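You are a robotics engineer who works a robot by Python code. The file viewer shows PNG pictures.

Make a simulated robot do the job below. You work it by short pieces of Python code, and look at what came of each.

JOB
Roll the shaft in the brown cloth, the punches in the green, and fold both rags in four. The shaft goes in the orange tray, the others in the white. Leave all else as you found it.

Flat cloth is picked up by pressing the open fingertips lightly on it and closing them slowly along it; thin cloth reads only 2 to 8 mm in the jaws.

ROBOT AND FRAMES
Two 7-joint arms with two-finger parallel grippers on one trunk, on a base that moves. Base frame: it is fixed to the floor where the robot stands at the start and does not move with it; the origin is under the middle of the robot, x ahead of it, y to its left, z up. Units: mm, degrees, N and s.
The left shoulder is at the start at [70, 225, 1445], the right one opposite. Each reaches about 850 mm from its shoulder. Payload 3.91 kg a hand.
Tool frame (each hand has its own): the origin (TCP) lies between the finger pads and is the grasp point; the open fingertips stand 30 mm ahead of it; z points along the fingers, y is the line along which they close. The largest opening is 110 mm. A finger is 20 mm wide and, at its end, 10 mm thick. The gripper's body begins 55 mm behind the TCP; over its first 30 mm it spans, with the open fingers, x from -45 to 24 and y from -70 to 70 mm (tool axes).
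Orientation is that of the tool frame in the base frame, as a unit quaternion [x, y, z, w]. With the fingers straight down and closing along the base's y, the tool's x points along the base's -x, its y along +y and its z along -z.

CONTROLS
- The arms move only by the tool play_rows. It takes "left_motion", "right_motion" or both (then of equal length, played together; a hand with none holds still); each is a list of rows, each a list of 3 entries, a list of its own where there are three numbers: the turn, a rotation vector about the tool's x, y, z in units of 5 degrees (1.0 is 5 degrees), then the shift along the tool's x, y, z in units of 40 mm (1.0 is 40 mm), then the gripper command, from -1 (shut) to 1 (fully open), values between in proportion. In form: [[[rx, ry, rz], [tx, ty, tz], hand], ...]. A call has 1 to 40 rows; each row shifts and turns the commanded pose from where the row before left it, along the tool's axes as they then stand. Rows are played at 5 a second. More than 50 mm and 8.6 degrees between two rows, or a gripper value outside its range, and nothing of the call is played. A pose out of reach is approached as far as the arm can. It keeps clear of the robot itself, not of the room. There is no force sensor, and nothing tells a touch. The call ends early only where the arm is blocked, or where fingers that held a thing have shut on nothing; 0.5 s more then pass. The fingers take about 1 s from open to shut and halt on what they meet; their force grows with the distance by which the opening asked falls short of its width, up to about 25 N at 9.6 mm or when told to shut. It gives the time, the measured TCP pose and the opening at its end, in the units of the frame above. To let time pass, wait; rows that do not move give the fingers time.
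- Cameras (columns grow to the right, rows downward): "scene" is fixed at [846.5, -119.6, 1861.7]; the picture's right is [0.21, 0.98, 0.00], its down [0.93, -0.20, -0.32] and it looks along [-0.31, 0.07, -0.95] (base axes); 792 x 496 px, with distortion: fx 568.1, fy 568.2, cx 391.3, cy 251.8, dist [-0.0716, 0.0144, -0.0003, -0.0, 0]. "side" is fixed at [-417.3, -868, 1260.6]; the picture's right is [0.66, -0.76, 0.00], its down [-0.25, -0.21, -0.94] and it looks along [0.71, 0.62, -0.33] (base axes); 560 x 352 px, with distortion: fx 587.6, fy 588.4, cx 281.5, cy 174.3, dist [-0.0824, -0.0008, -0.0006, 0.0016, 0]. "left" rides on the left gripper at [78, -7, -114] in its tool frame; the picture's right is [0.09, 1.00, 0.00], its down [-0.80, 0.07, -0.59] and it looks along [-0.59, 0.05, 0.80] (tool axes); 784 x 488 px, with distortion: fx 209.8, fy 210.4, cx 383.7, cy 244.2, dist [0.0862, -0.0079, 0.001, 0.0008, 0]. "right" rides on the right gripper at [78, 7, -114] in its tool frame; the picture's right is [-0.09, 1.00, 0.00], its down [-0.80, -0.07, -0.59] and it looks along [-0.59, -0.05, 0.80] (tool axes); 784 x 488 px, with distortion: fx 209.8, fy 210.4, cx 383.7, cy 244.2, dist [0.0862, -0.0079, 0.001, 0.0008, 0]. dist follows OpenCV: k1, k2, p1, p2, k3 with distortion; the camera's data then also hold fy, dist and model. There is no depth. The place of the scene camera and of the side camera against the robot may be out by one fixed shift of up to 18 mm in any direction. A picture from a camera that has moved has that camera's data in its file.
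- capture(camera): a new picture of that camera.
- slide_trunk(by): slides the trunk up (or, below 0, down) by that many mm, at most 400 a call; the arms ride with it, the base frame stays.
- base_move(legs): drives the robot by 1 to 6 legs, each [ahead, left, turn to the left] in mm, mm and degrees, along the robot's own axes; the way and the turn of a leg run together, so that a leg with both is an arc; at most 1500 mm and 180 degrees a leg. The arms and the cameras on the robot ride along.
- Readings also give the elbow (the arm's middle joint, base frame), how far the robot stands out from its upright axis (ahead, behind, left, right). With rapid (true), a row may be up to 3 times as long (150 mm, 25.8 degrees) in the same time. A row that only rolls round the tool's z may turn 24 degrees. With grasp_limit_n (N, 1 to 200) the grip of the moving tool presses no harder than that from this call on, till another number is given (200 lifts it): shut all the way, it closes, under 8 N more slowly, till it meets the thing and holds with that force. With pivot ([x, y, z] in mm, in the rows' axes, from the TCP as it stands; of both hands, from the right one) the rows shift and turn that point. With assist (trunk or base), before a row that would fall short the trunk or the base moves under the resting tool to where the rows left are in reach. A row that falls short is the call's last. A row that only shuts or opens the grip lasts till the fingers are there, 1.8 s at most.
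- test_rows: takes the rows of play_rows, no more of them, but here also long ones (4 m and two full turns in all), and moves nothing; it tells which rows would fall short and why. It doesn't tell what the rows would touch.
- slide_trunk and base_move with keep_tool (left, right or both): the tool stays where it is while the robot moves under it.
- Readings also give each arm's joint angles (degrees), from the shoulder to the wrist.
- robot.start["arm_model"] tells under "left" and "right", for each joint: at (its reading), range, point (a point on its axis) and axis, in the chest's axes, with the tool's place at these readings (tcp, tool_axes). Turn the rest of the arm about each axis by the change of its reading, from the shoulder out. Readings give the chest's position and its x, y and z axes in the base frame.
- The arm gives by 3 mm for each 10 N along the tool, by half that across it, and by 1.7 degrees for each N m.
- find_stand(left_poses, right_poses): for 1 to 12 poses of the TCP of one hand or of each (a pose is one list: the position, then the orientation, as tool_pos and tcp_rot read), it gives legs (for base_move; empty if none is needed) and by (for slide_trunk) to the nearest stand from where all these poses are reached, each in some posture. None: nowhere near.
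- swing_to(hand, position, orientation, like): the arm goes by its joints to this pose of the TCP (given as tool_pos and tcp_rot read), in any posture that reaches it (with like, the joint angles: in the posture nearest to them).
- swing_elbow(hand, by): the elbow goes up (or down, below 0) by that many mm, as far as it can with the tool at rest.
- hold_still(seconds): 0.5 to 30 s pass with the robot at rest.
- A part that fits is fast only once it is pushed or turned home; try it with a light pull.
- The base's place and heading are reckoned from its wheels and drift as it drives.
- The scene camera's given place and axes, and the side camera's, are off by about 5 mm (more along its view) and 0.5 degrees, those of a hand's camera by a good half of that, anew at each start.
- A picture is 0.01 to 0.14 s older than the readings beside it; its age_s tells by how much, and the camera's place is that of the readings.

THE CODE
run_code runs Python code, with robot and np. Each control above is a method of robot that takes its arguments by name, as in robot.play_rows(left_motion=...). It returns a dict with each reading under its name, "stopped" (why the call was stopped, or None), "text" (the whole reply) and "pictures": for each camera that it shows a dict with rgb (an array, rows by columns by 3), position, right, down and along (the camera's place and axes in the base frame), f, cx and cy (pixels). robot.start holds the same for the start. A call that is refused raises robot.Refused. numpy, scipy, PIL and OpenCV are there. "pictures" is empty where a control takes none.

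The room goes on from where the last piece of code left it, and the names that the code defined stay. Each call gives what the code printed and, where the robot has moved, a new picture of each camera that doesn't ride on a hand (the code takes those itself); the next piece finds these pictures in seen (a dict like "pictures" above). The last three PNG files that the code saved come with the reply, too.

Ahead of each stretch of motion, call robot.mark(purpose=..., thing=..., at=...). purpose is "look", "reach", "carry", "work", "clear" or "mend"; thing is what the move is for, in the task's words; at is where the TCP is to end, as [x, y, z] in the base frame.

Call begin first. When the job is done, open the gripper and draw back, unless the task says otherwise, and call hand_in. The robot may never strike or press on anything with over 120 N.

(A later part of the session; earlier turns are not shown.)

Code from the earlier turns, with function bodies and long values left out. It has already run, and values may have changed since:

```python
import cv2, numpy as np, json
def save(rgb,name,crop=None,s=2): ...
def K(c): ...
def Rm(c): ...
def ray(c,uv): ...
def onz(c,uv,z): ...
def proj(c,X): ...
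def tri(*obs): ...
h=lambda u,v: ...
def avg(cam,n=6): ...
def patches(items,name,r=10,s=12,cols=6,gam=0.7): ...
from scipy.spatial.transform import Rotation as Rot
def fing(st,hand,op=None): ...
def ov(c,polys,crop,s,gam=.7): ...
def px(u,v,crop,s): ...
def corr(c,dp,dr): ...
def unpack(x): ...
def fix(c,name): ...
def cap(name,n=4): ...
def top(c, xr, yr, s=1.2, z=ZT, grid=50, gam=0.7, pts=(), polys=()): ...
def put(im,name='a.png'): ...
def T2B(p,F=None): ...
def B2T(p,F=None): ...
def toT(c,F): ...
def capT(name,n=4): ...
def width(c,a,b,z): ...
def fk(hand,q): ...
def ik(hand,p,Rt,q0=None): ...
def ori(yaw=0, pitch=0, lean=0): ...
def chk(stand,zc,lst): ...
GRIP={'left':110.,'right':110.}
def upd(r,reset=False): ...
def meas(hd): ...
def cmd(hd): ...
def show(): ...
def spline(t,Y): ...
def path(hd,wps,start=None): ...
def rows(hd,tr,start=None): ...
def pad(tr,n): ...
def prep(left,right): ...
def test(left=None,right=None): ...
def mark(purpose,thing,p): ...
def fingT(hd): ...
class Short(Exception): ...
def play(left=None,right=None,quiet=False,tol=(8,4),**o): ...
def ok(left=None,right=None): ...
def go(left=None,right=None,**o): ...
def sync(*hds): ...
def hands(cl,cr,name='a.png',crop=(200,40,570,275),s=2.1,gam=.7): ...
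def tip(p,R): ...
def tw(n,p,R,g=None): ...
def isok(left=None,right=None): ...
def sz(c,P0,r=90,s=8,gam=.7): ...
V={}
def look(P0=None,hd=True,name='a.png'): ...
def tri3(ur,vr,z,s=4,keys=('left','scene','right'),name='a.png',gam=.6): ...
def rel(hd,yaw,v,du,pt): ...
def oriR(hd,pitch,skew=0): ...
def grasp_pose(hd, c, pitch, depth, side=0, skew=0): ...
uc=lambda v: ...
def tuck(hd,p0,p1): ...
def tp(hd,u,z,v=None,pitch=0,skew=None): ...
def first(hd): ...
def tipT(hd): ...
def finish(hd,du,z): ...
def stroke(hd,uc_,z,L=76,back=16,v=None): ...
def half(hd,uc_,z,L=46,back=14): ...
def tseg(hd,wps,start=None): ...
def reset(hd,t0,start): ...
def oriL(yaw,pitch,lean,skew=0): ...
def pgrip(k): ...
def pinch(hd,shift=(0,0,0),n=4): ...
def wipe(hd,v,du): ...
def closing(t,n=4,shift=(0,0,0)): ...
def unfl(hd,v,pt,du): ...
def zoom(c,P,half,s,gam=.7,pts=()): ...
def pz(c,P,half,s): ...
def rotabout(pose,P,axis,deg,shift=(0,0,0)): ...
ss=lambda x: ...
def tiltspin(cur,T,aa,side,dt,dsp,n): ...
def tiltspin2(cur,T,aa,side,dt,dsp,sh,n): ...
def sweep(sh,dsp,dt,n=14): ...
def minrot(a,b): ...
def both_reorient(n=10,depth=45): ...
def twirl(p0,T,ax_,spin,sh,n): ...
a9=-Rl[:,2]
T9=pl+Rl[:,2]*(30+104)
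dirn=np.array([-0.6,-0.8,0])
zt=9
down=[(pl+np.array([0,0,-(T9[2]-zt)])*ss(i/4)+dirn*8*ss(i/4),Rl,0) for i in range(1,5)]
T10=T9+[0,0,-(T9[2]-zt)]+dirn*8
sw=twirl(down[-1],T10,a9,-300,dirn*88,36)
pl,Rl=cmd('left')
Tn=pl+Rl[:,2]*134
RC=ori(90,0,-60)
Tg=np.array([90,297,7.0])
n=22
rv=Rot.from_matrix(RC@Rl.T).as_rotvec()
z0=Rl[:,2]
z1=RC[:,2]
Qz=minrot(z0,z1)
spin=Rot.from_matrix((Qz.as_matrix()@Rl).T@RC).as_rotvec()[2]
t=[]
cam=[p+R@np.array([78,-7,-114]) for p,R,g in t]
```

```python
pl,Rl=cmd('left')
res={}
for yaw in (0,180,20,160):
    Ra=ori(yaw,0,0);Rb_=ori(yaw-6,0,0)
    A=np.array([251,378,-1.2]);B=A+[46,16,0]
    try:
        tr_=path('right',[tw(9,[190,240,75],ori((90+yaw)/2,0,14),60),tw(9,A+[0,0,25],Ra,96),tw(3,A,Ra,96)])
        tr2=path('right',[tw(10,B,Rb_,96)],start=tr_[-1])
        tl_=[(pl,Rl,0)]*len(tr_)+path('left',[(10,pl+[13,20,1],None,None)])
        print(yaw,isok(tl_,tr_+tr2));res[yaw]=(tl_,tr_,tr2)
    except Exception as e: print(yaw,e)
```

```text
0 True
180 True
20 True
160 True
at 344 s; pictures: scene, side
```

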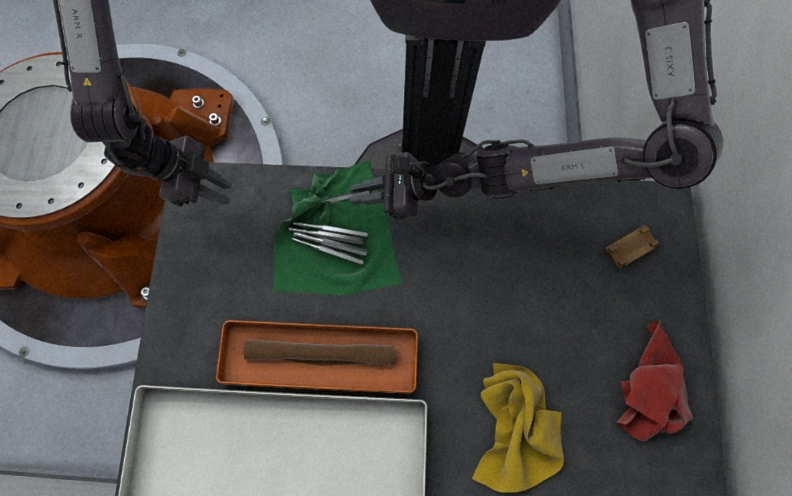

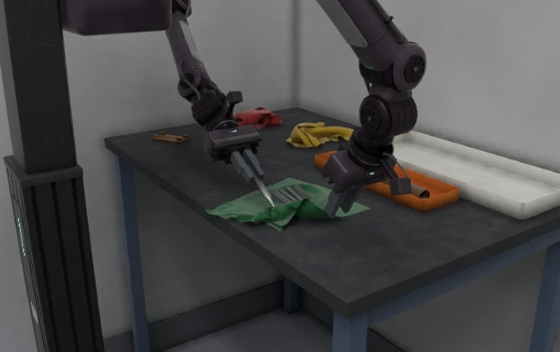

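```python
Ra=ori(0,0,0);Rb_=ori(-6,0,0)
A=np.array([246,376,-1.2]);B=A+[43,16,0]
tr_=path('right',[tw(8,[190,245,70],ori(45,0,14),60),tw(8,A+[0,0,25],Ra,96),tw(3,A,Ra,96)])
tr2=path('right',[tw(10,B,Rb_,96)],start=tr_[-1])
tl_=[(pl,Rl,0)]*len(tr_)+path('left',[(10,pl+[13,20,1],None,None)])
mark('mend','green cloth',tr2[-1][0])
go(left=tl_,right=tr_+tr2,tol=(10,4))
look([130,340,20])
put(top(V['scene'],(-20,340),(190,530),3,z=3,grid=20),'b.png')
put(ov(V['left'],[],(260,60,500,280),4),'c.png')
```

```text
rows 29 took 6.2
t 350.2 stopped None chest z 1337.3
left [102.1 433.2  75.7] -cmd [-0.9  0.2  0.7] [ 0.1 -0.1  0.4] open 13.3 q [59, 23, -126, 100, 11, -4, -129] elb [133. 887. 383.]
right [288.3 392.   31.8] -cmd [-0.7  0.   3. ] [0.1 0.2 0.3] open 95.9 q [58, 34, -89, 79, -67, -22, 136] elb [117. 185. 402.]
at 350 s; pictures: scene, side, a.png, b.png, c.png
```

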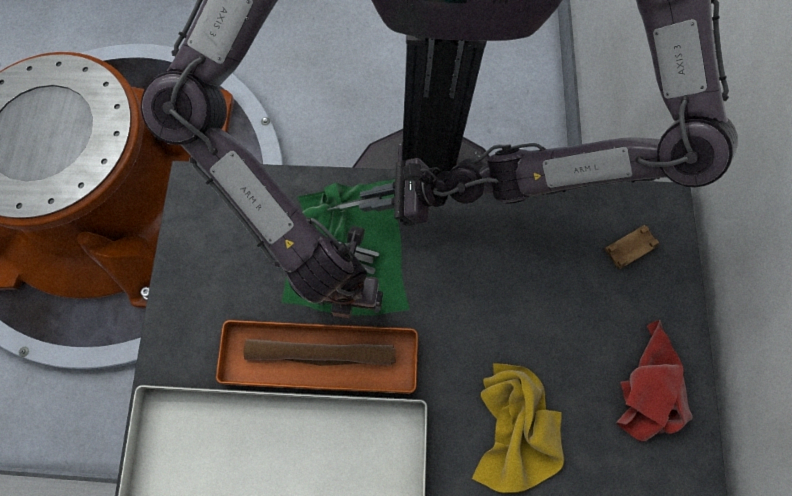

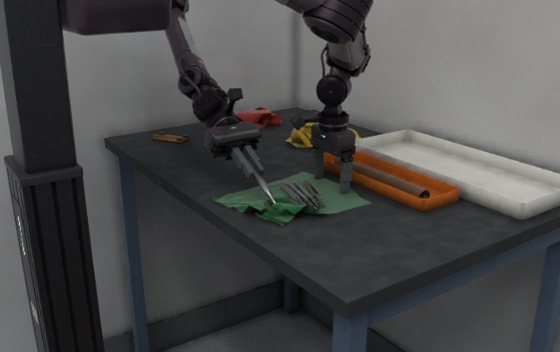

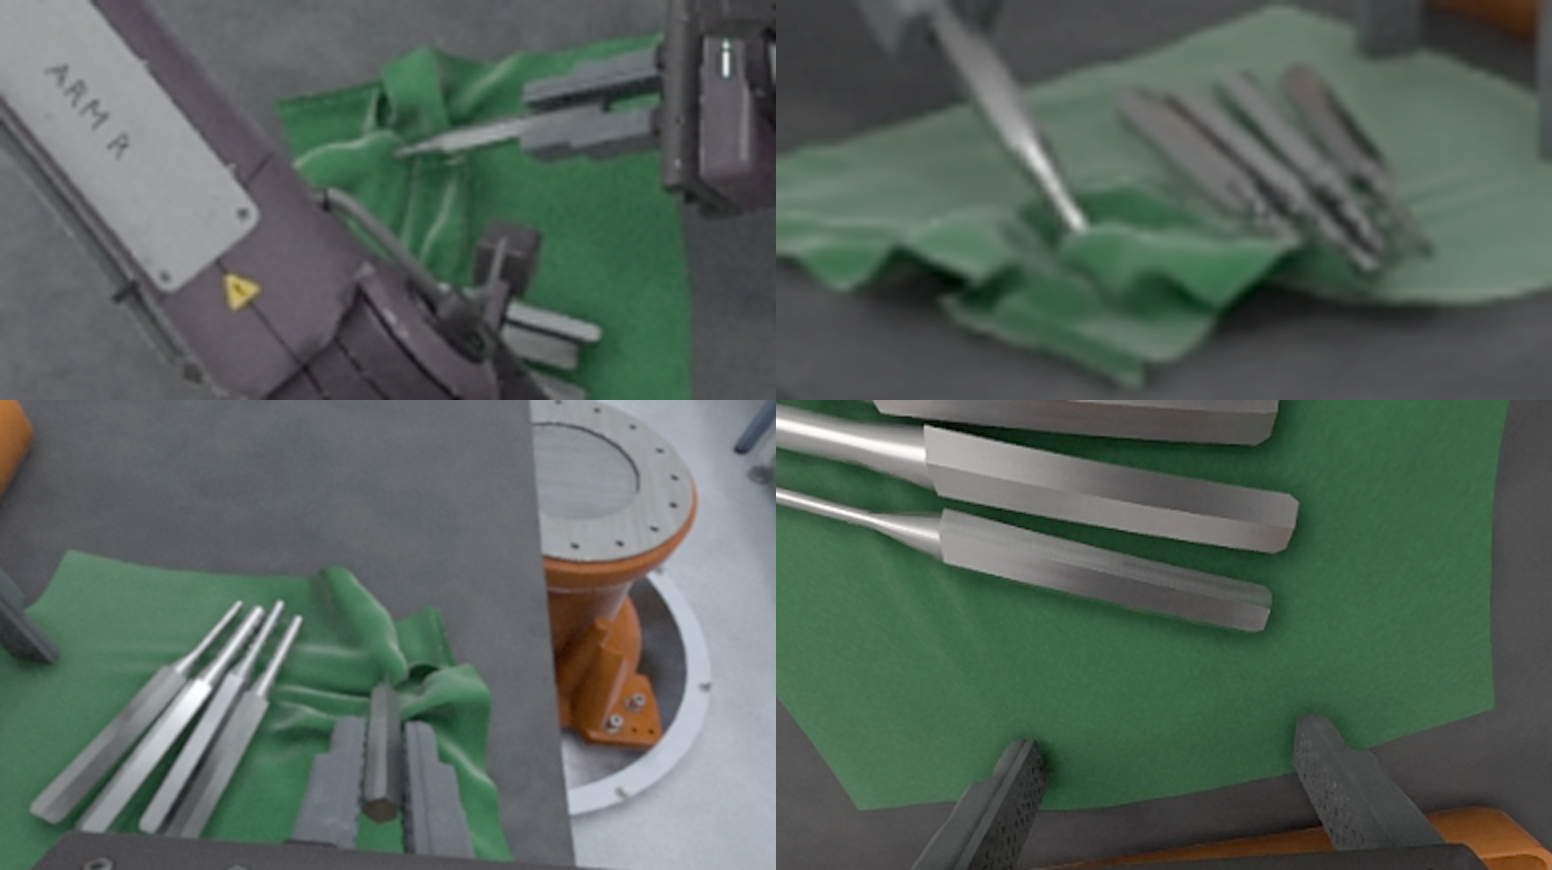

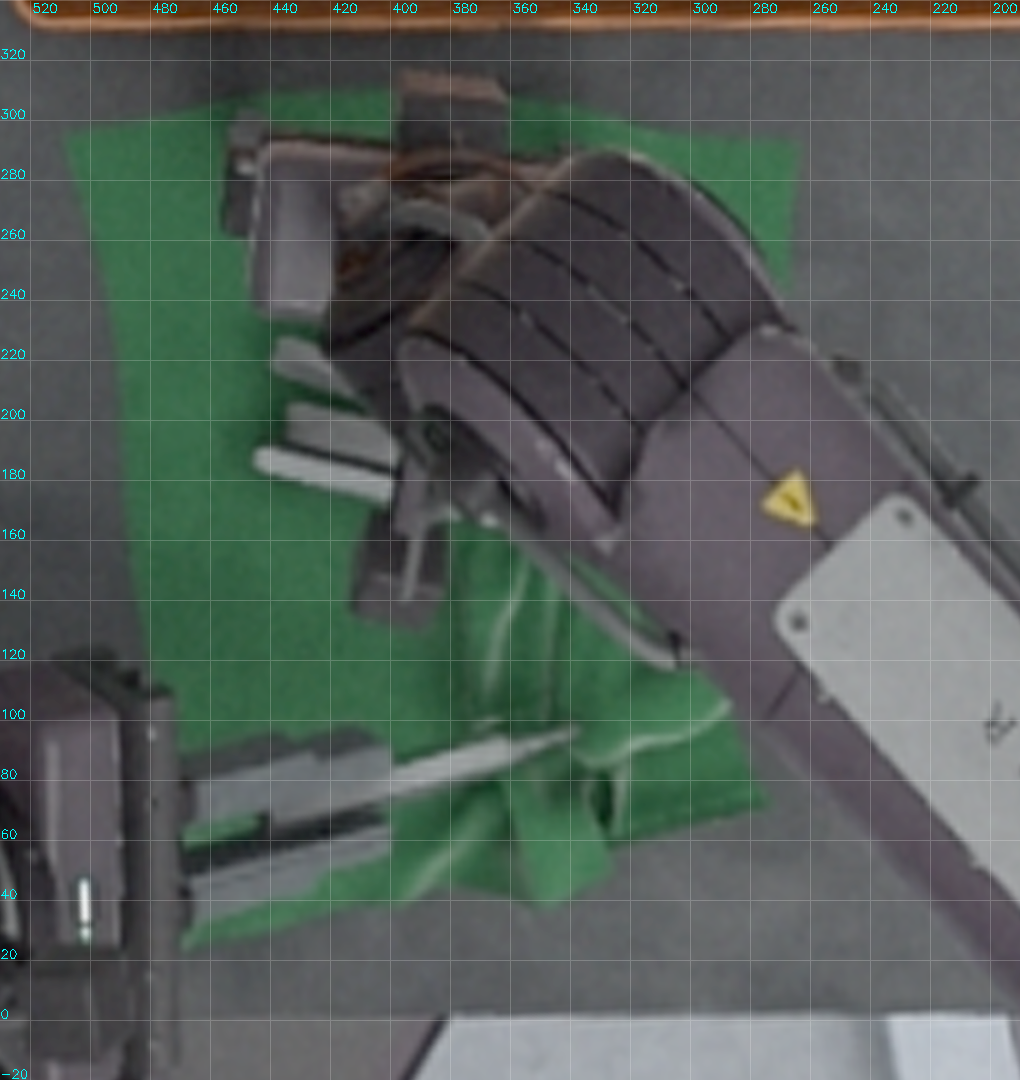

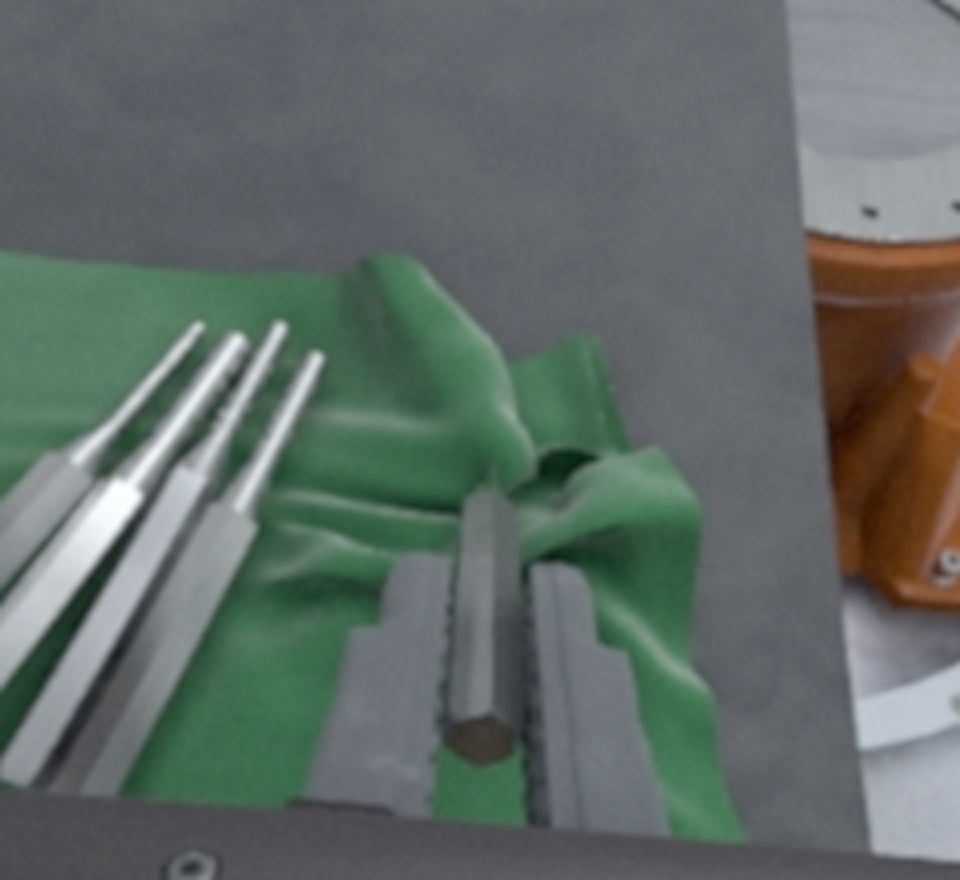

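```python
import inspect
show()
```

```text
t 350.2 stopped None chest z 1337.3
left [102.1 433.2  75.7] -cmd [-0.9  0.2  0.7] [ 0.1 -0.1  0.4] open 13.3 q [59, 23, -126, 100, 11, -4, -129] elb [133. 887. 383.]
right [288.3 392.   31.8] -cmd [-0.7  0.   3. ] [0.1 0.2 0.3] open 95.9 q [58, 34, -89, 79, -67, -22, 136] elb [117. 185. 402.]
at 350 s; pictures: none, as the robot has not moved
```

```python
look((160,380,5))
put(top(V['scene'],(-20,720),(-20,1120),1.2,z=2,grid=50),'b.png')
tri3((0,330),(230,540),3,s=2.5,name='c.png')
im=np.hstack([top(V[k],(0,330),(230,540),2.0,z=3,grid=20,gam=.6) for k in('left','scene','right')]);put(im,'c.png')
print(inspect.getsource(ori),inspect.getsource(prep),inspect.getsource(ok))
```

```text
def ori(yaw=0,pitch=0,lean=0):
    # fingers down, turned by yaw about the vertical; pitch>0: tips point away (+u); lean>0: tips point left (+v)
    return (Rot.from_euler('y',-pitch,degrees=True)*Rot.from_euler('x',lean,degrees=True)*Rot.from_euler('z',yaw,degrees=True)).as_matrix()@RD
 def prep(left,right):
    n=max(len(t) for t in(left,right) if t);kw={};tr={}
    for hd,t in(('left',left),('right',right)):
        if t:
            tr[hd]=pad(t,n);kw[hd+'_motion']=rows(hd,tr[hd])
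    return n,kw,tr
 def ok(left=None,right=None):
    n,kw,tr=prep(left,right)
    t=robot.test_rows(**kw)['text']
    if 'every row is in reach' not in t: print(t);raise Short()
at 350 s; pictures: a.png, b.png, c.png
```

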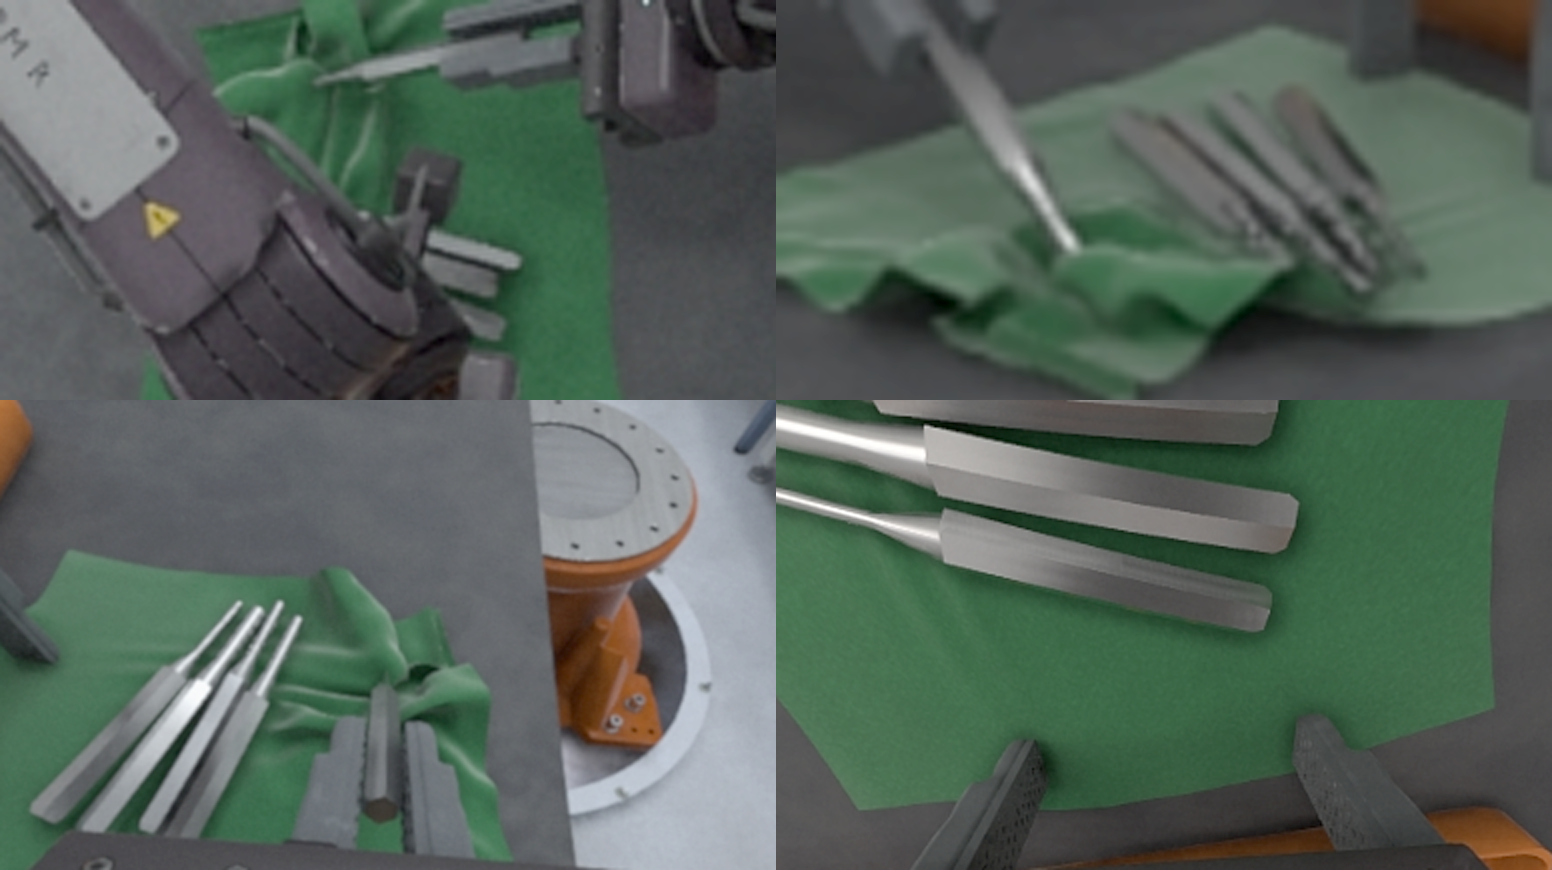

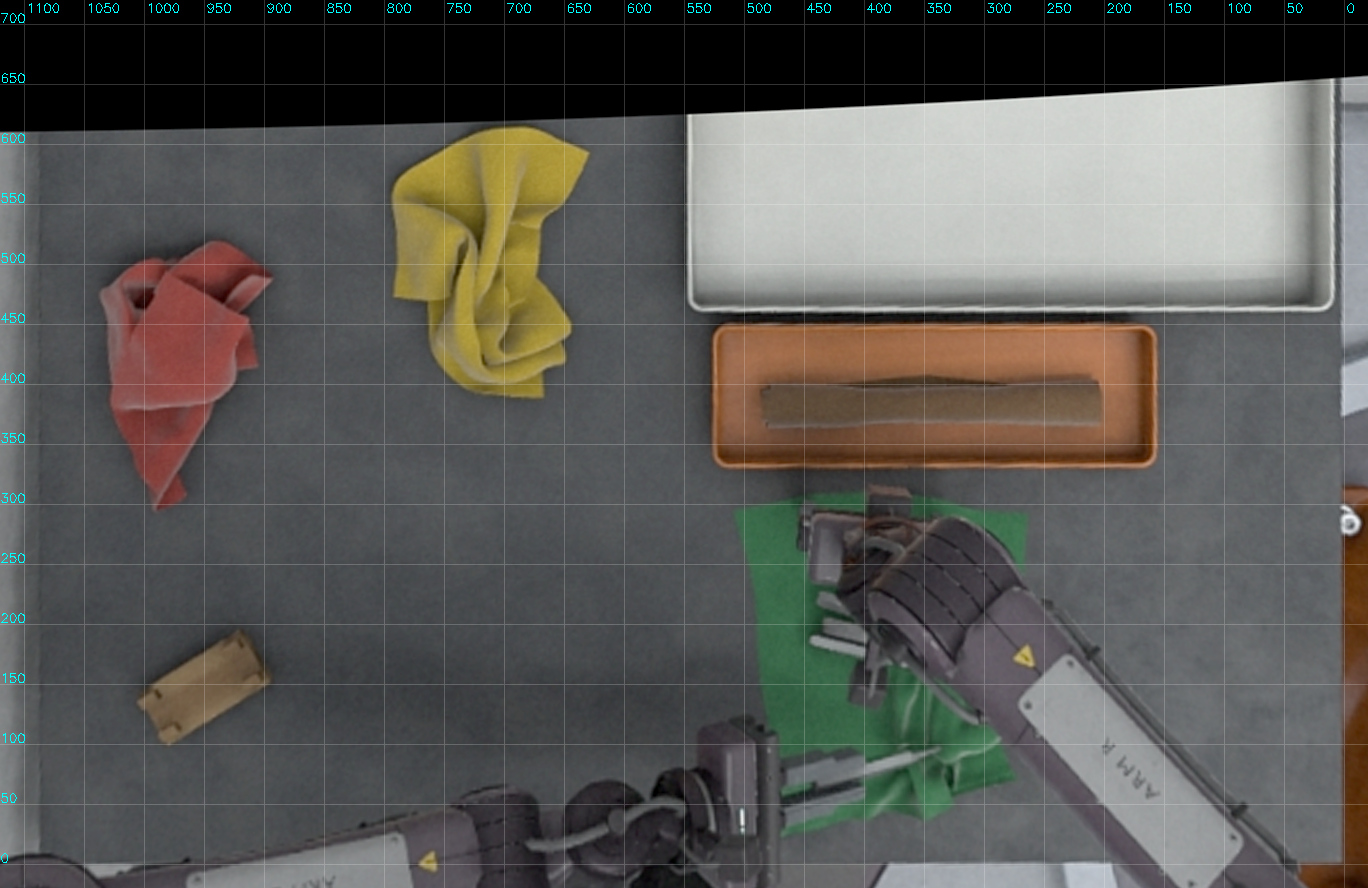

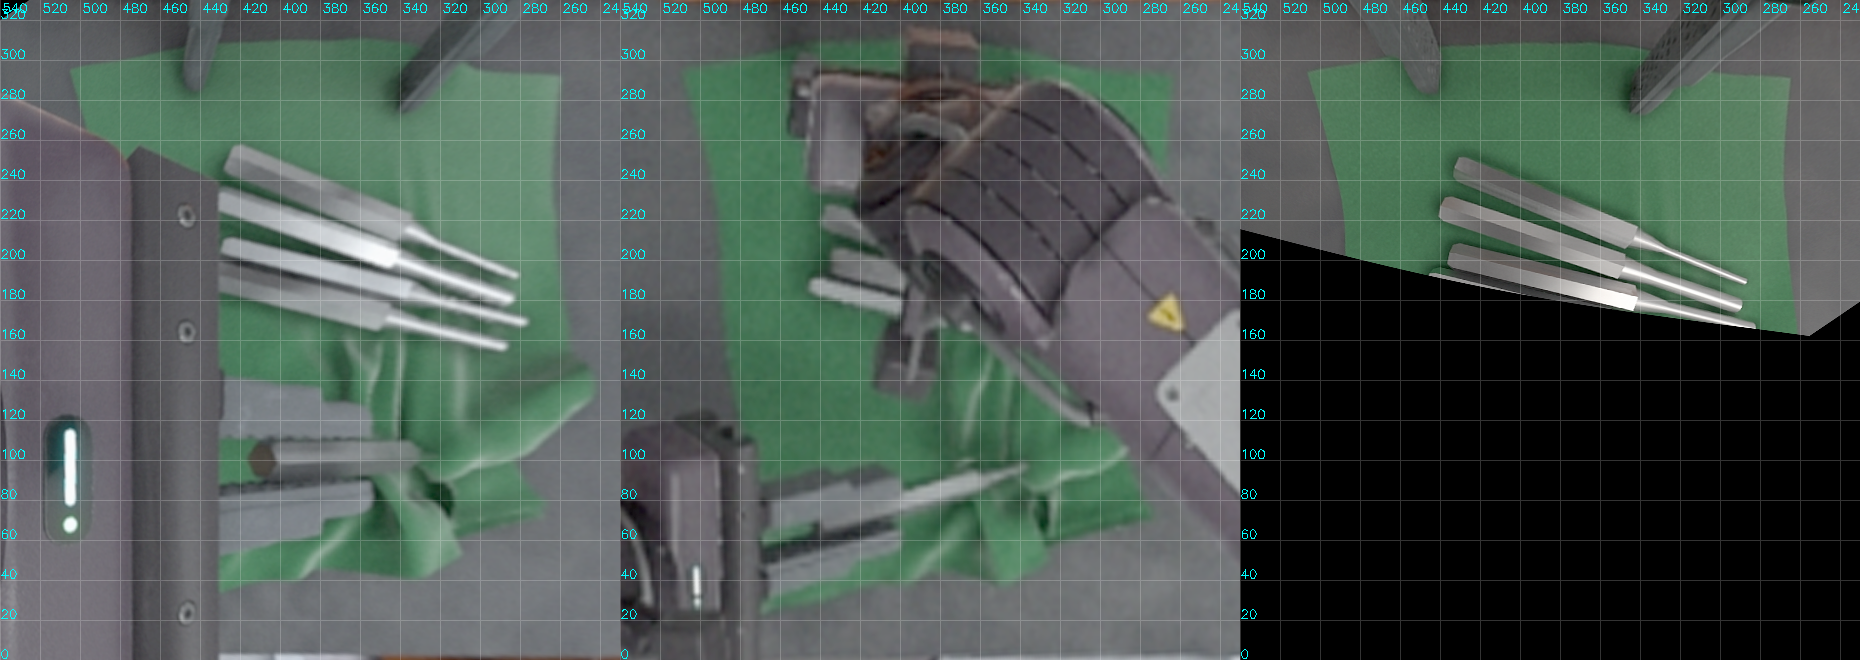

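```python
R0=ori(0,0,0)
mark('mend','green cloth',tip((84,283,45),R0))
tR=path('right',[(2,(287,391,62),None,90),tw(4,(180,325,70),ori(-3,0,0),40),tw(4,(84,283,45),R0,14)])
go(right=tR)
look((100,330,5))
im=np.hstack([top(V[k],(0,260),(230,480),2.4,z=3,grid=20,gam=.6) for k in('left','scene','right')]);put(im,'c.png')
```

```text
rows 10 took 2.5
t 352.7 stopped None chest z 1337.4
left [102.  432.9  75.7] -cmd [-1.  -0.2  0.7] [0.1 0.1 0.1] open 13.3 q [59, 23, -126, 100, 11, -4, -129] elb [133. 887. 383.]
right [ 84.7 282.   75.2] -cmd [ 0.7 -1.   0.2] [-0.1 -0.2 -0. ] open 14.5 q [47, 75, -92, 125, -57, -32, 129] elb [-36.  50. 472.]
at 353 s; pictures: scene, side, a.png, c.png
```

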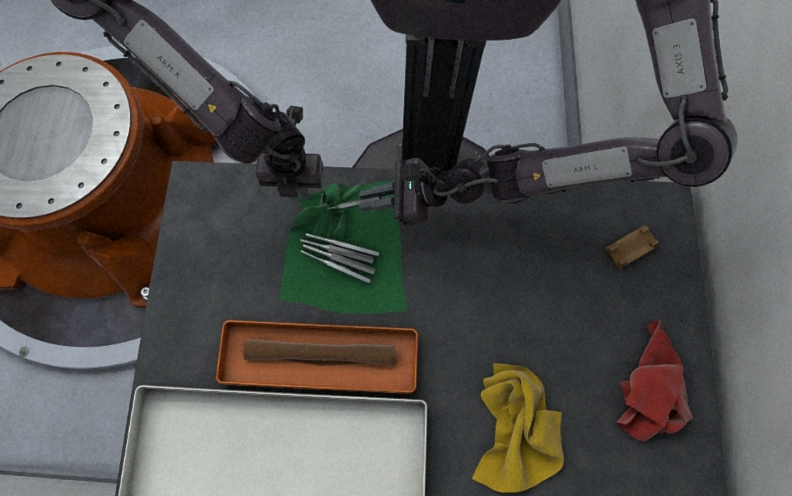

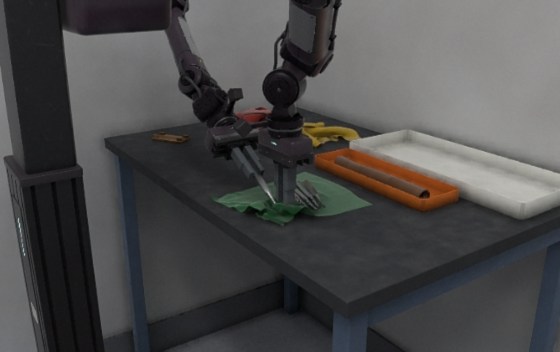

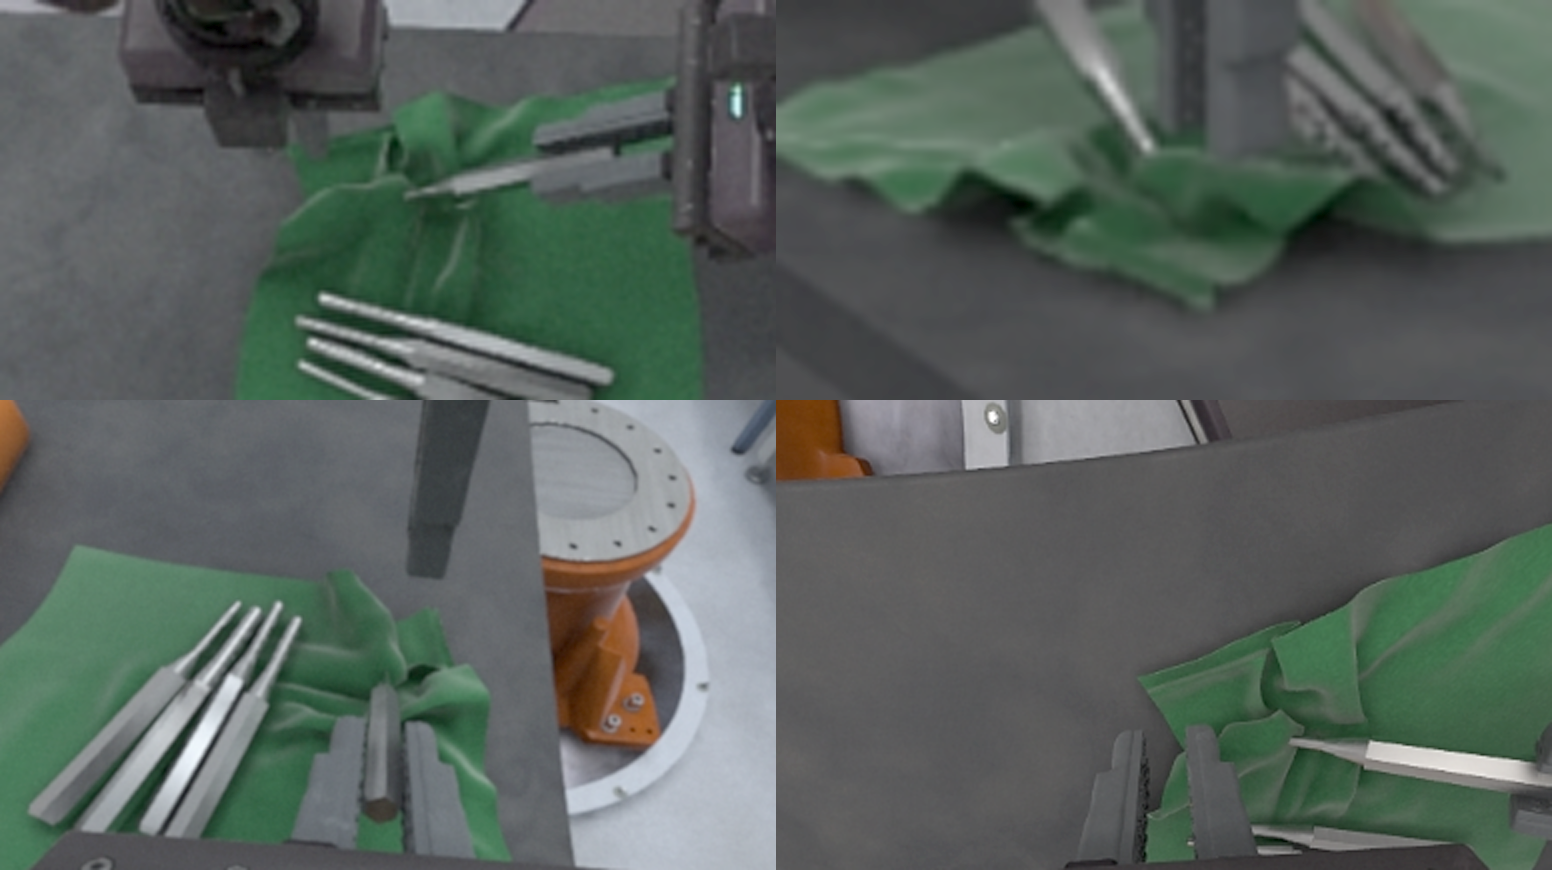

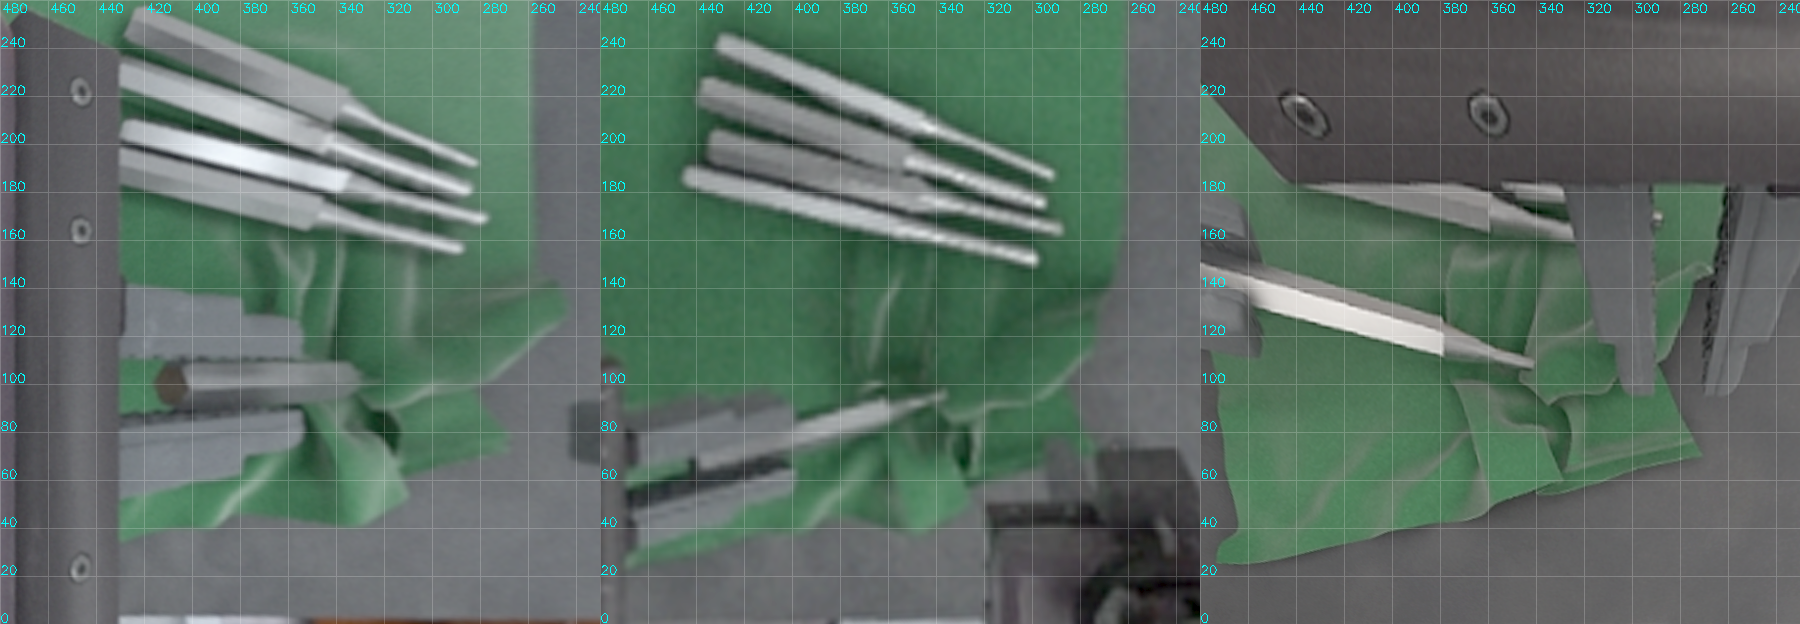

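```python
mark('mend','green cloth',tip((42,279,-1),R0))
tR=path('right',[tw(3,(81,289,6),R0,0),tw(2,(81,289,-0.8),R0,0)])
tR+=path('right',[tw(6,(44,280,-0.8),R0,0)],start=tR[-1])
go(right=tR)
look((100,330,5))
im=np.hstack([top(V[k],(0,260),(230,480),2.4,z=3,grid=20,gam=.6) for k in('left','scene','right')]);put(im,'c.png')
```

```text
rows 11 took 2.7
t 355.4 stopped None chest z 1337.7
left [102.  432.9  75.5] -cmd [-1.  -0.2  0.5] [0.1 0.1 0.1] open 13.3 q [59, 23, -126, 99, 11, -4, -129] elb [133. 887. 383.]
right [ 45.9 279.9  31.8] -cmd [ 1.9 -0.1  2.6] [ 0.2 -0.3 -0. ] open 0.0 q [41, 75, -99, 122, -42, -36, 121] elb [-45.  50. 464.]
at 355 s; pictures: scene, side, a.png, c.png
```

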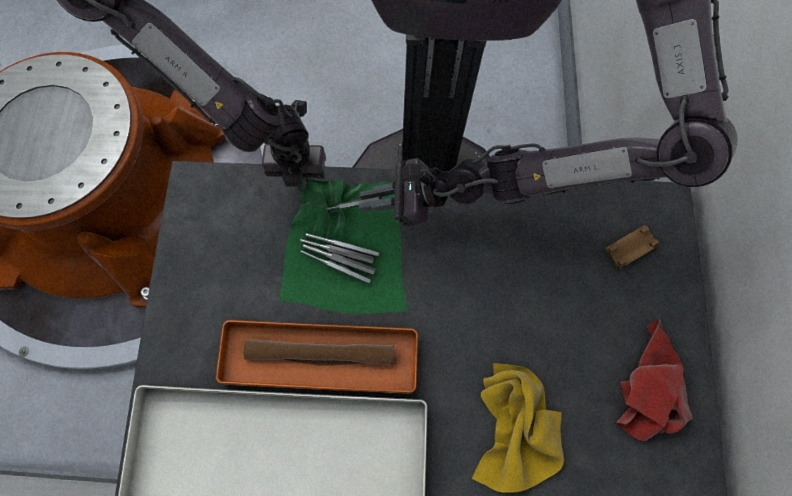

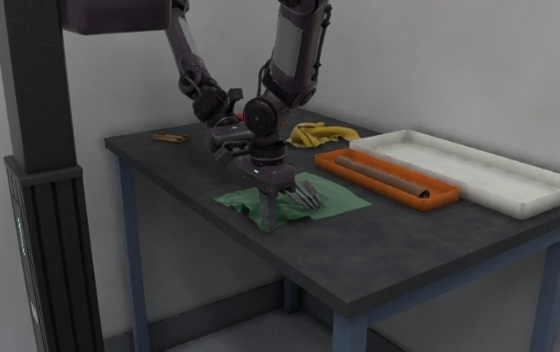

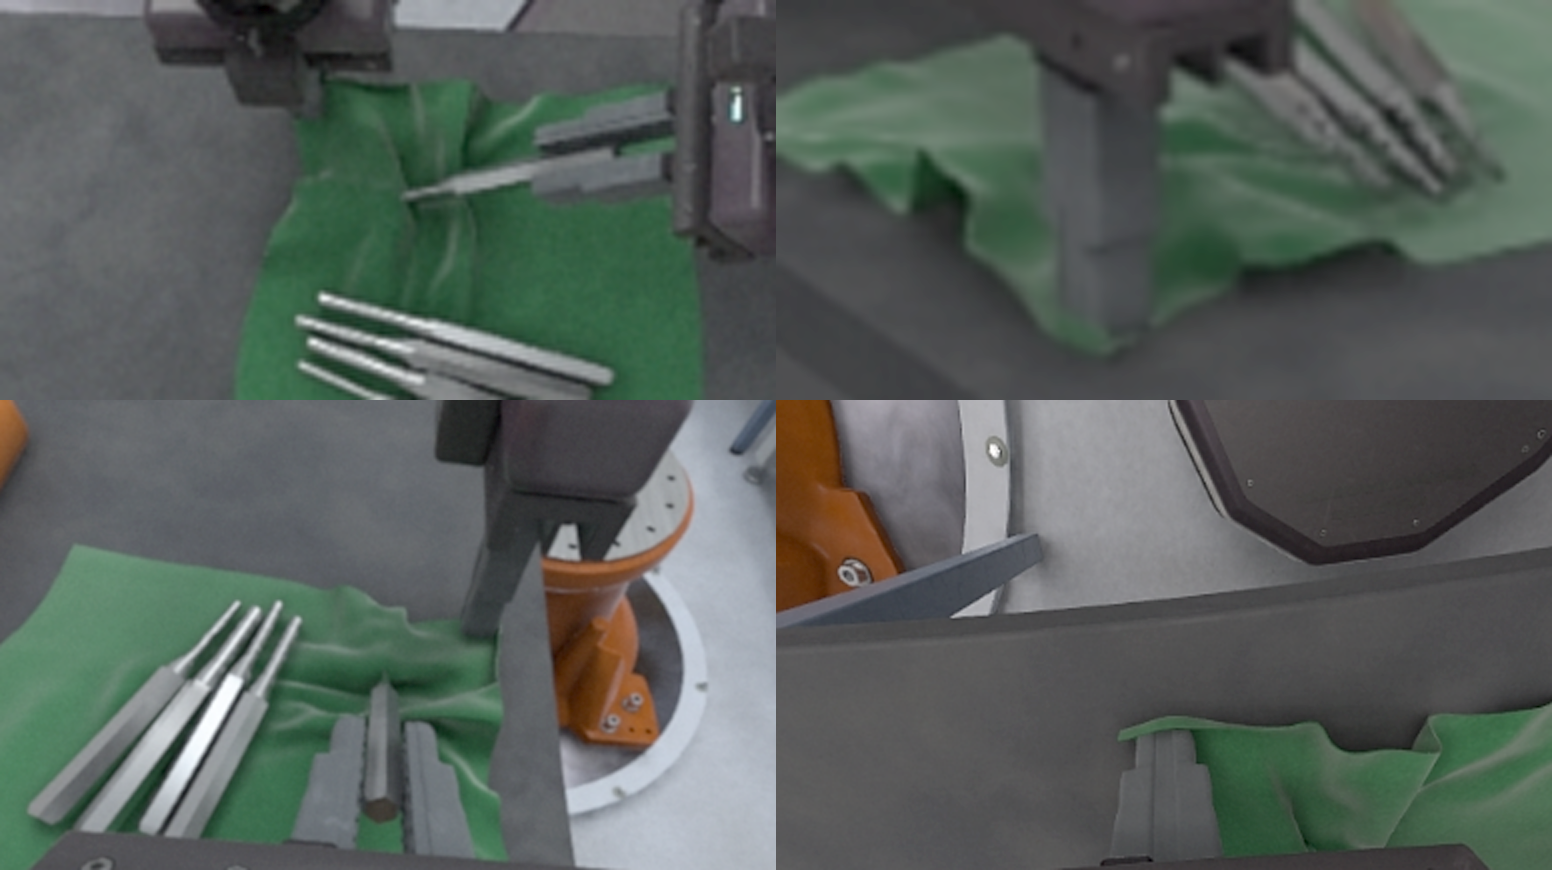

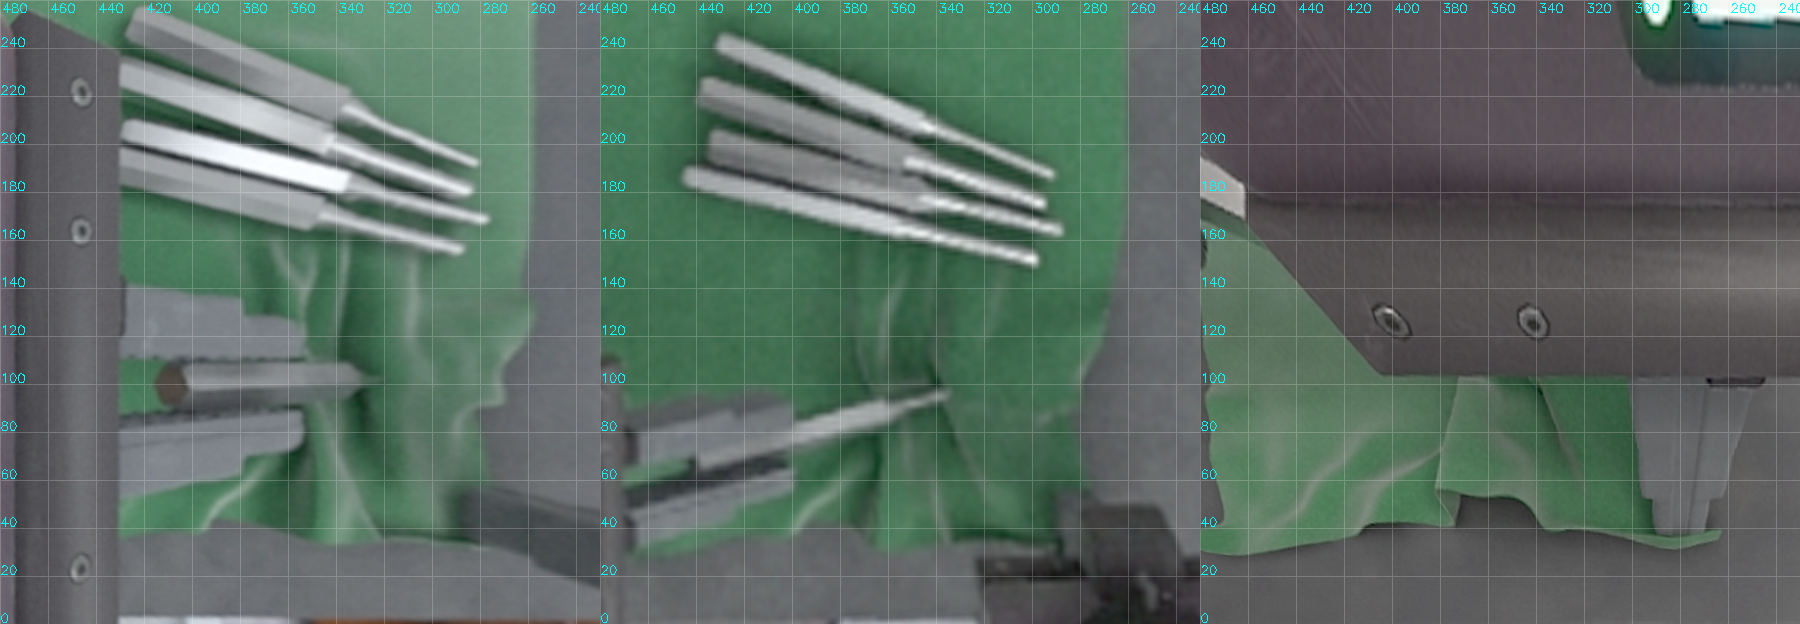

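```python
RL=oriL(90,0,-60,-2)
mark('carry','punches',tip((112,417,13.5),RL))
tL=path('left',[tw(3,(108,413,42),oriL(90,0,-60,-1),None),tw(4,(112,417,13.5),RL,None)])
tL+=path('left',[tw(3,(112,418,13.0),RL,20)],start=tL[-1])
print(GRIP)
go(left=tL)
look((100,380,5))
im=np.hstack([top(V[k],(0,260),(240,520),2.2,z=8,grid=20,gam=.6) for k in('left','scene','right')]);put(im,'c.png')
```

```text
{'left': np.float64(0.0), 'right': np.float64(0.0)}
rows 10 took 2.5
t 357.9 stopped None chest z 1337.7
left [111.7 444.1  28.8] -cmd [-1.2  0.2  0.8] [ 0.3  0.1 -0.1] open 19.6 q [56, 20, -127, 89, 12, 4, -130] elb [126. 875. 366.]
right [ 45.8 279.9  31.8] -cmd [ 1.8 -0.1  2.6] [ 0.1 -0.2 -0. ] open 0.0 q [41, 75, -98, 122, -42, -36, 121] elb [-45.  50. 464.]
at 358 s; pictures: scene, side, a.png, c.png
```

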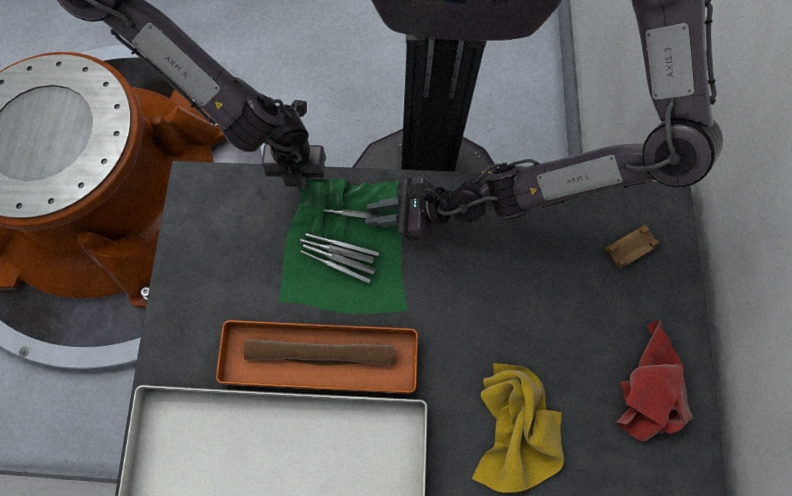

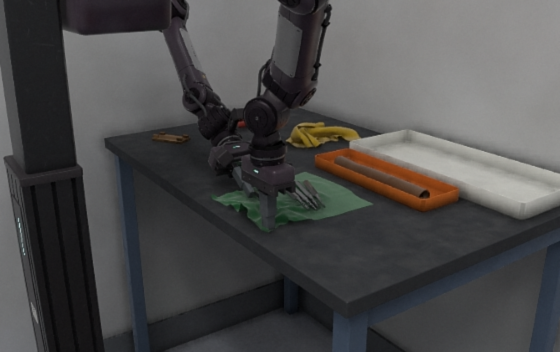

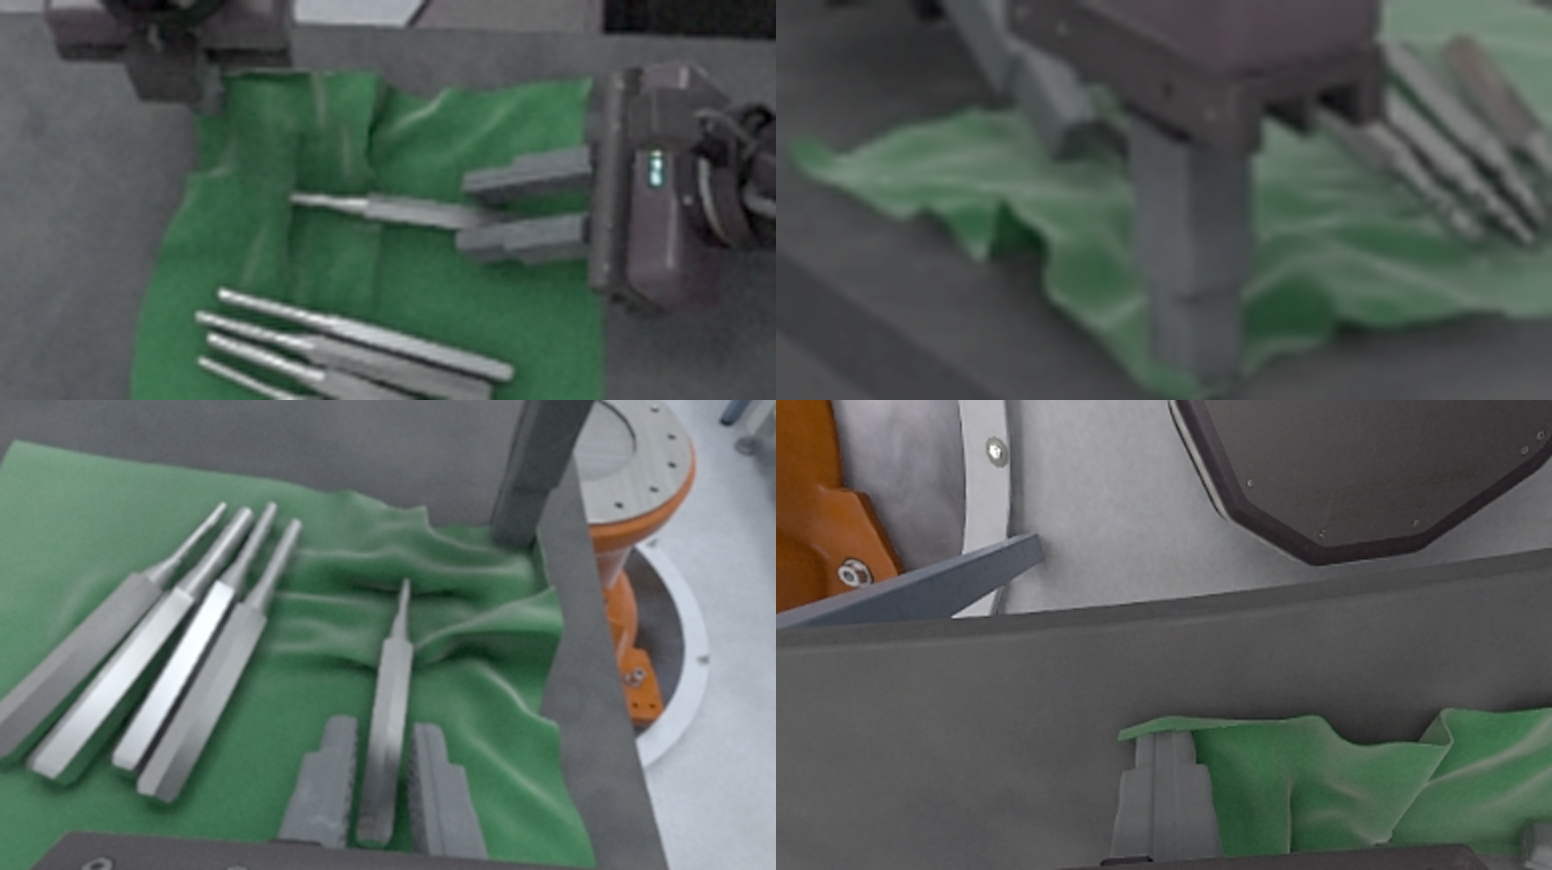

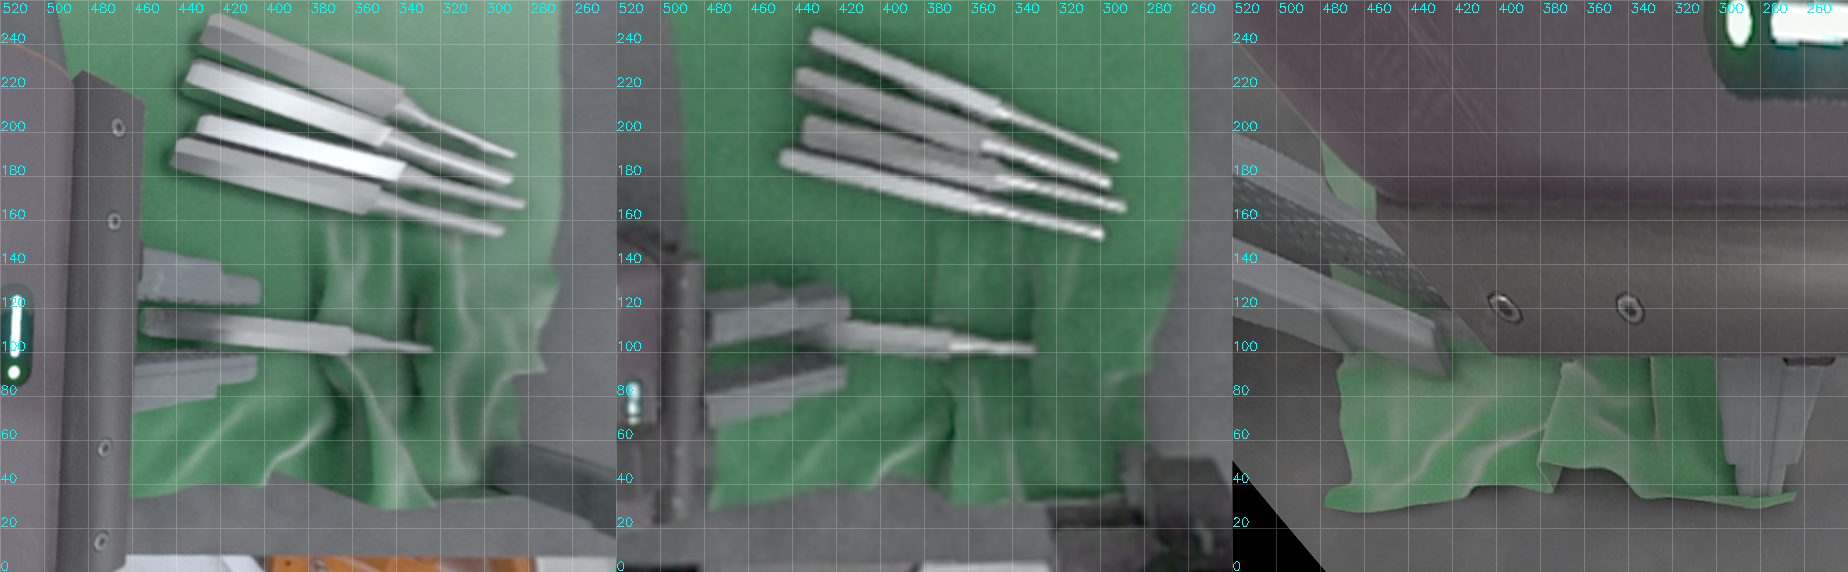

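```python
RL=ori(90,0,-12)
RL2=oriL(90,0,-12,-4)
mark('mend','green cloth',tip((91,491,1),RL2))
tL=path('left',[tw(3,(108,430,42),ori(90,0,-48),34),tw(4,(93,456,32),ori(90,0,-20),76),tw(3,(91,460,6),RL,78),tw(2,(91,460,1.2),RL,78)])
tL+=path('left',[tw(6,(91,491,1.2),RL2,78)],start=tL[-1])
test(left=tL)
for t in tL: print((t[0]+30*t[1][:,2]).round(1),round(t[2]))
print([ (tL[-1][0]+30*RL2[:,2]+s*44*RL2[:,1]).round(1) for s in(1,-1)])
```

```text
left_motion 18 max step 15.7 mm 8.1 deg
every row is in reach
[111.4 420.4  23. ] 25
[110.  424.9  36.3] 29
[108. 430.  42.] 34
[104.6 436.3  39.5] 44
[ 99.9 444.3  36.5] 55
[ 95.5 451.7  33.9] 66
[ 93. 456.  32.] 76
[ 92.  457.9  25.3] 77
[ 91.3 459.4  14. ] 77
[ 91. 460.   6.] 78
[ 91.  460.    2.7] 78
[ 91.  460.    1.2] 78
[ 91.  463.4   1.2] 78
[ 91.  469.4   1.2] 78
[ 91.  476.7   1.2] 78
[ 91.  483.6   1.2] 78
[ 91.  488.9   1.2] 78
[ 91.  491.    1.2] 78
[array([ 47.1, 494.1,   1.2]), array([134.9, 487.9,   1.2])]
at 358 s; pictures: scene, side
```

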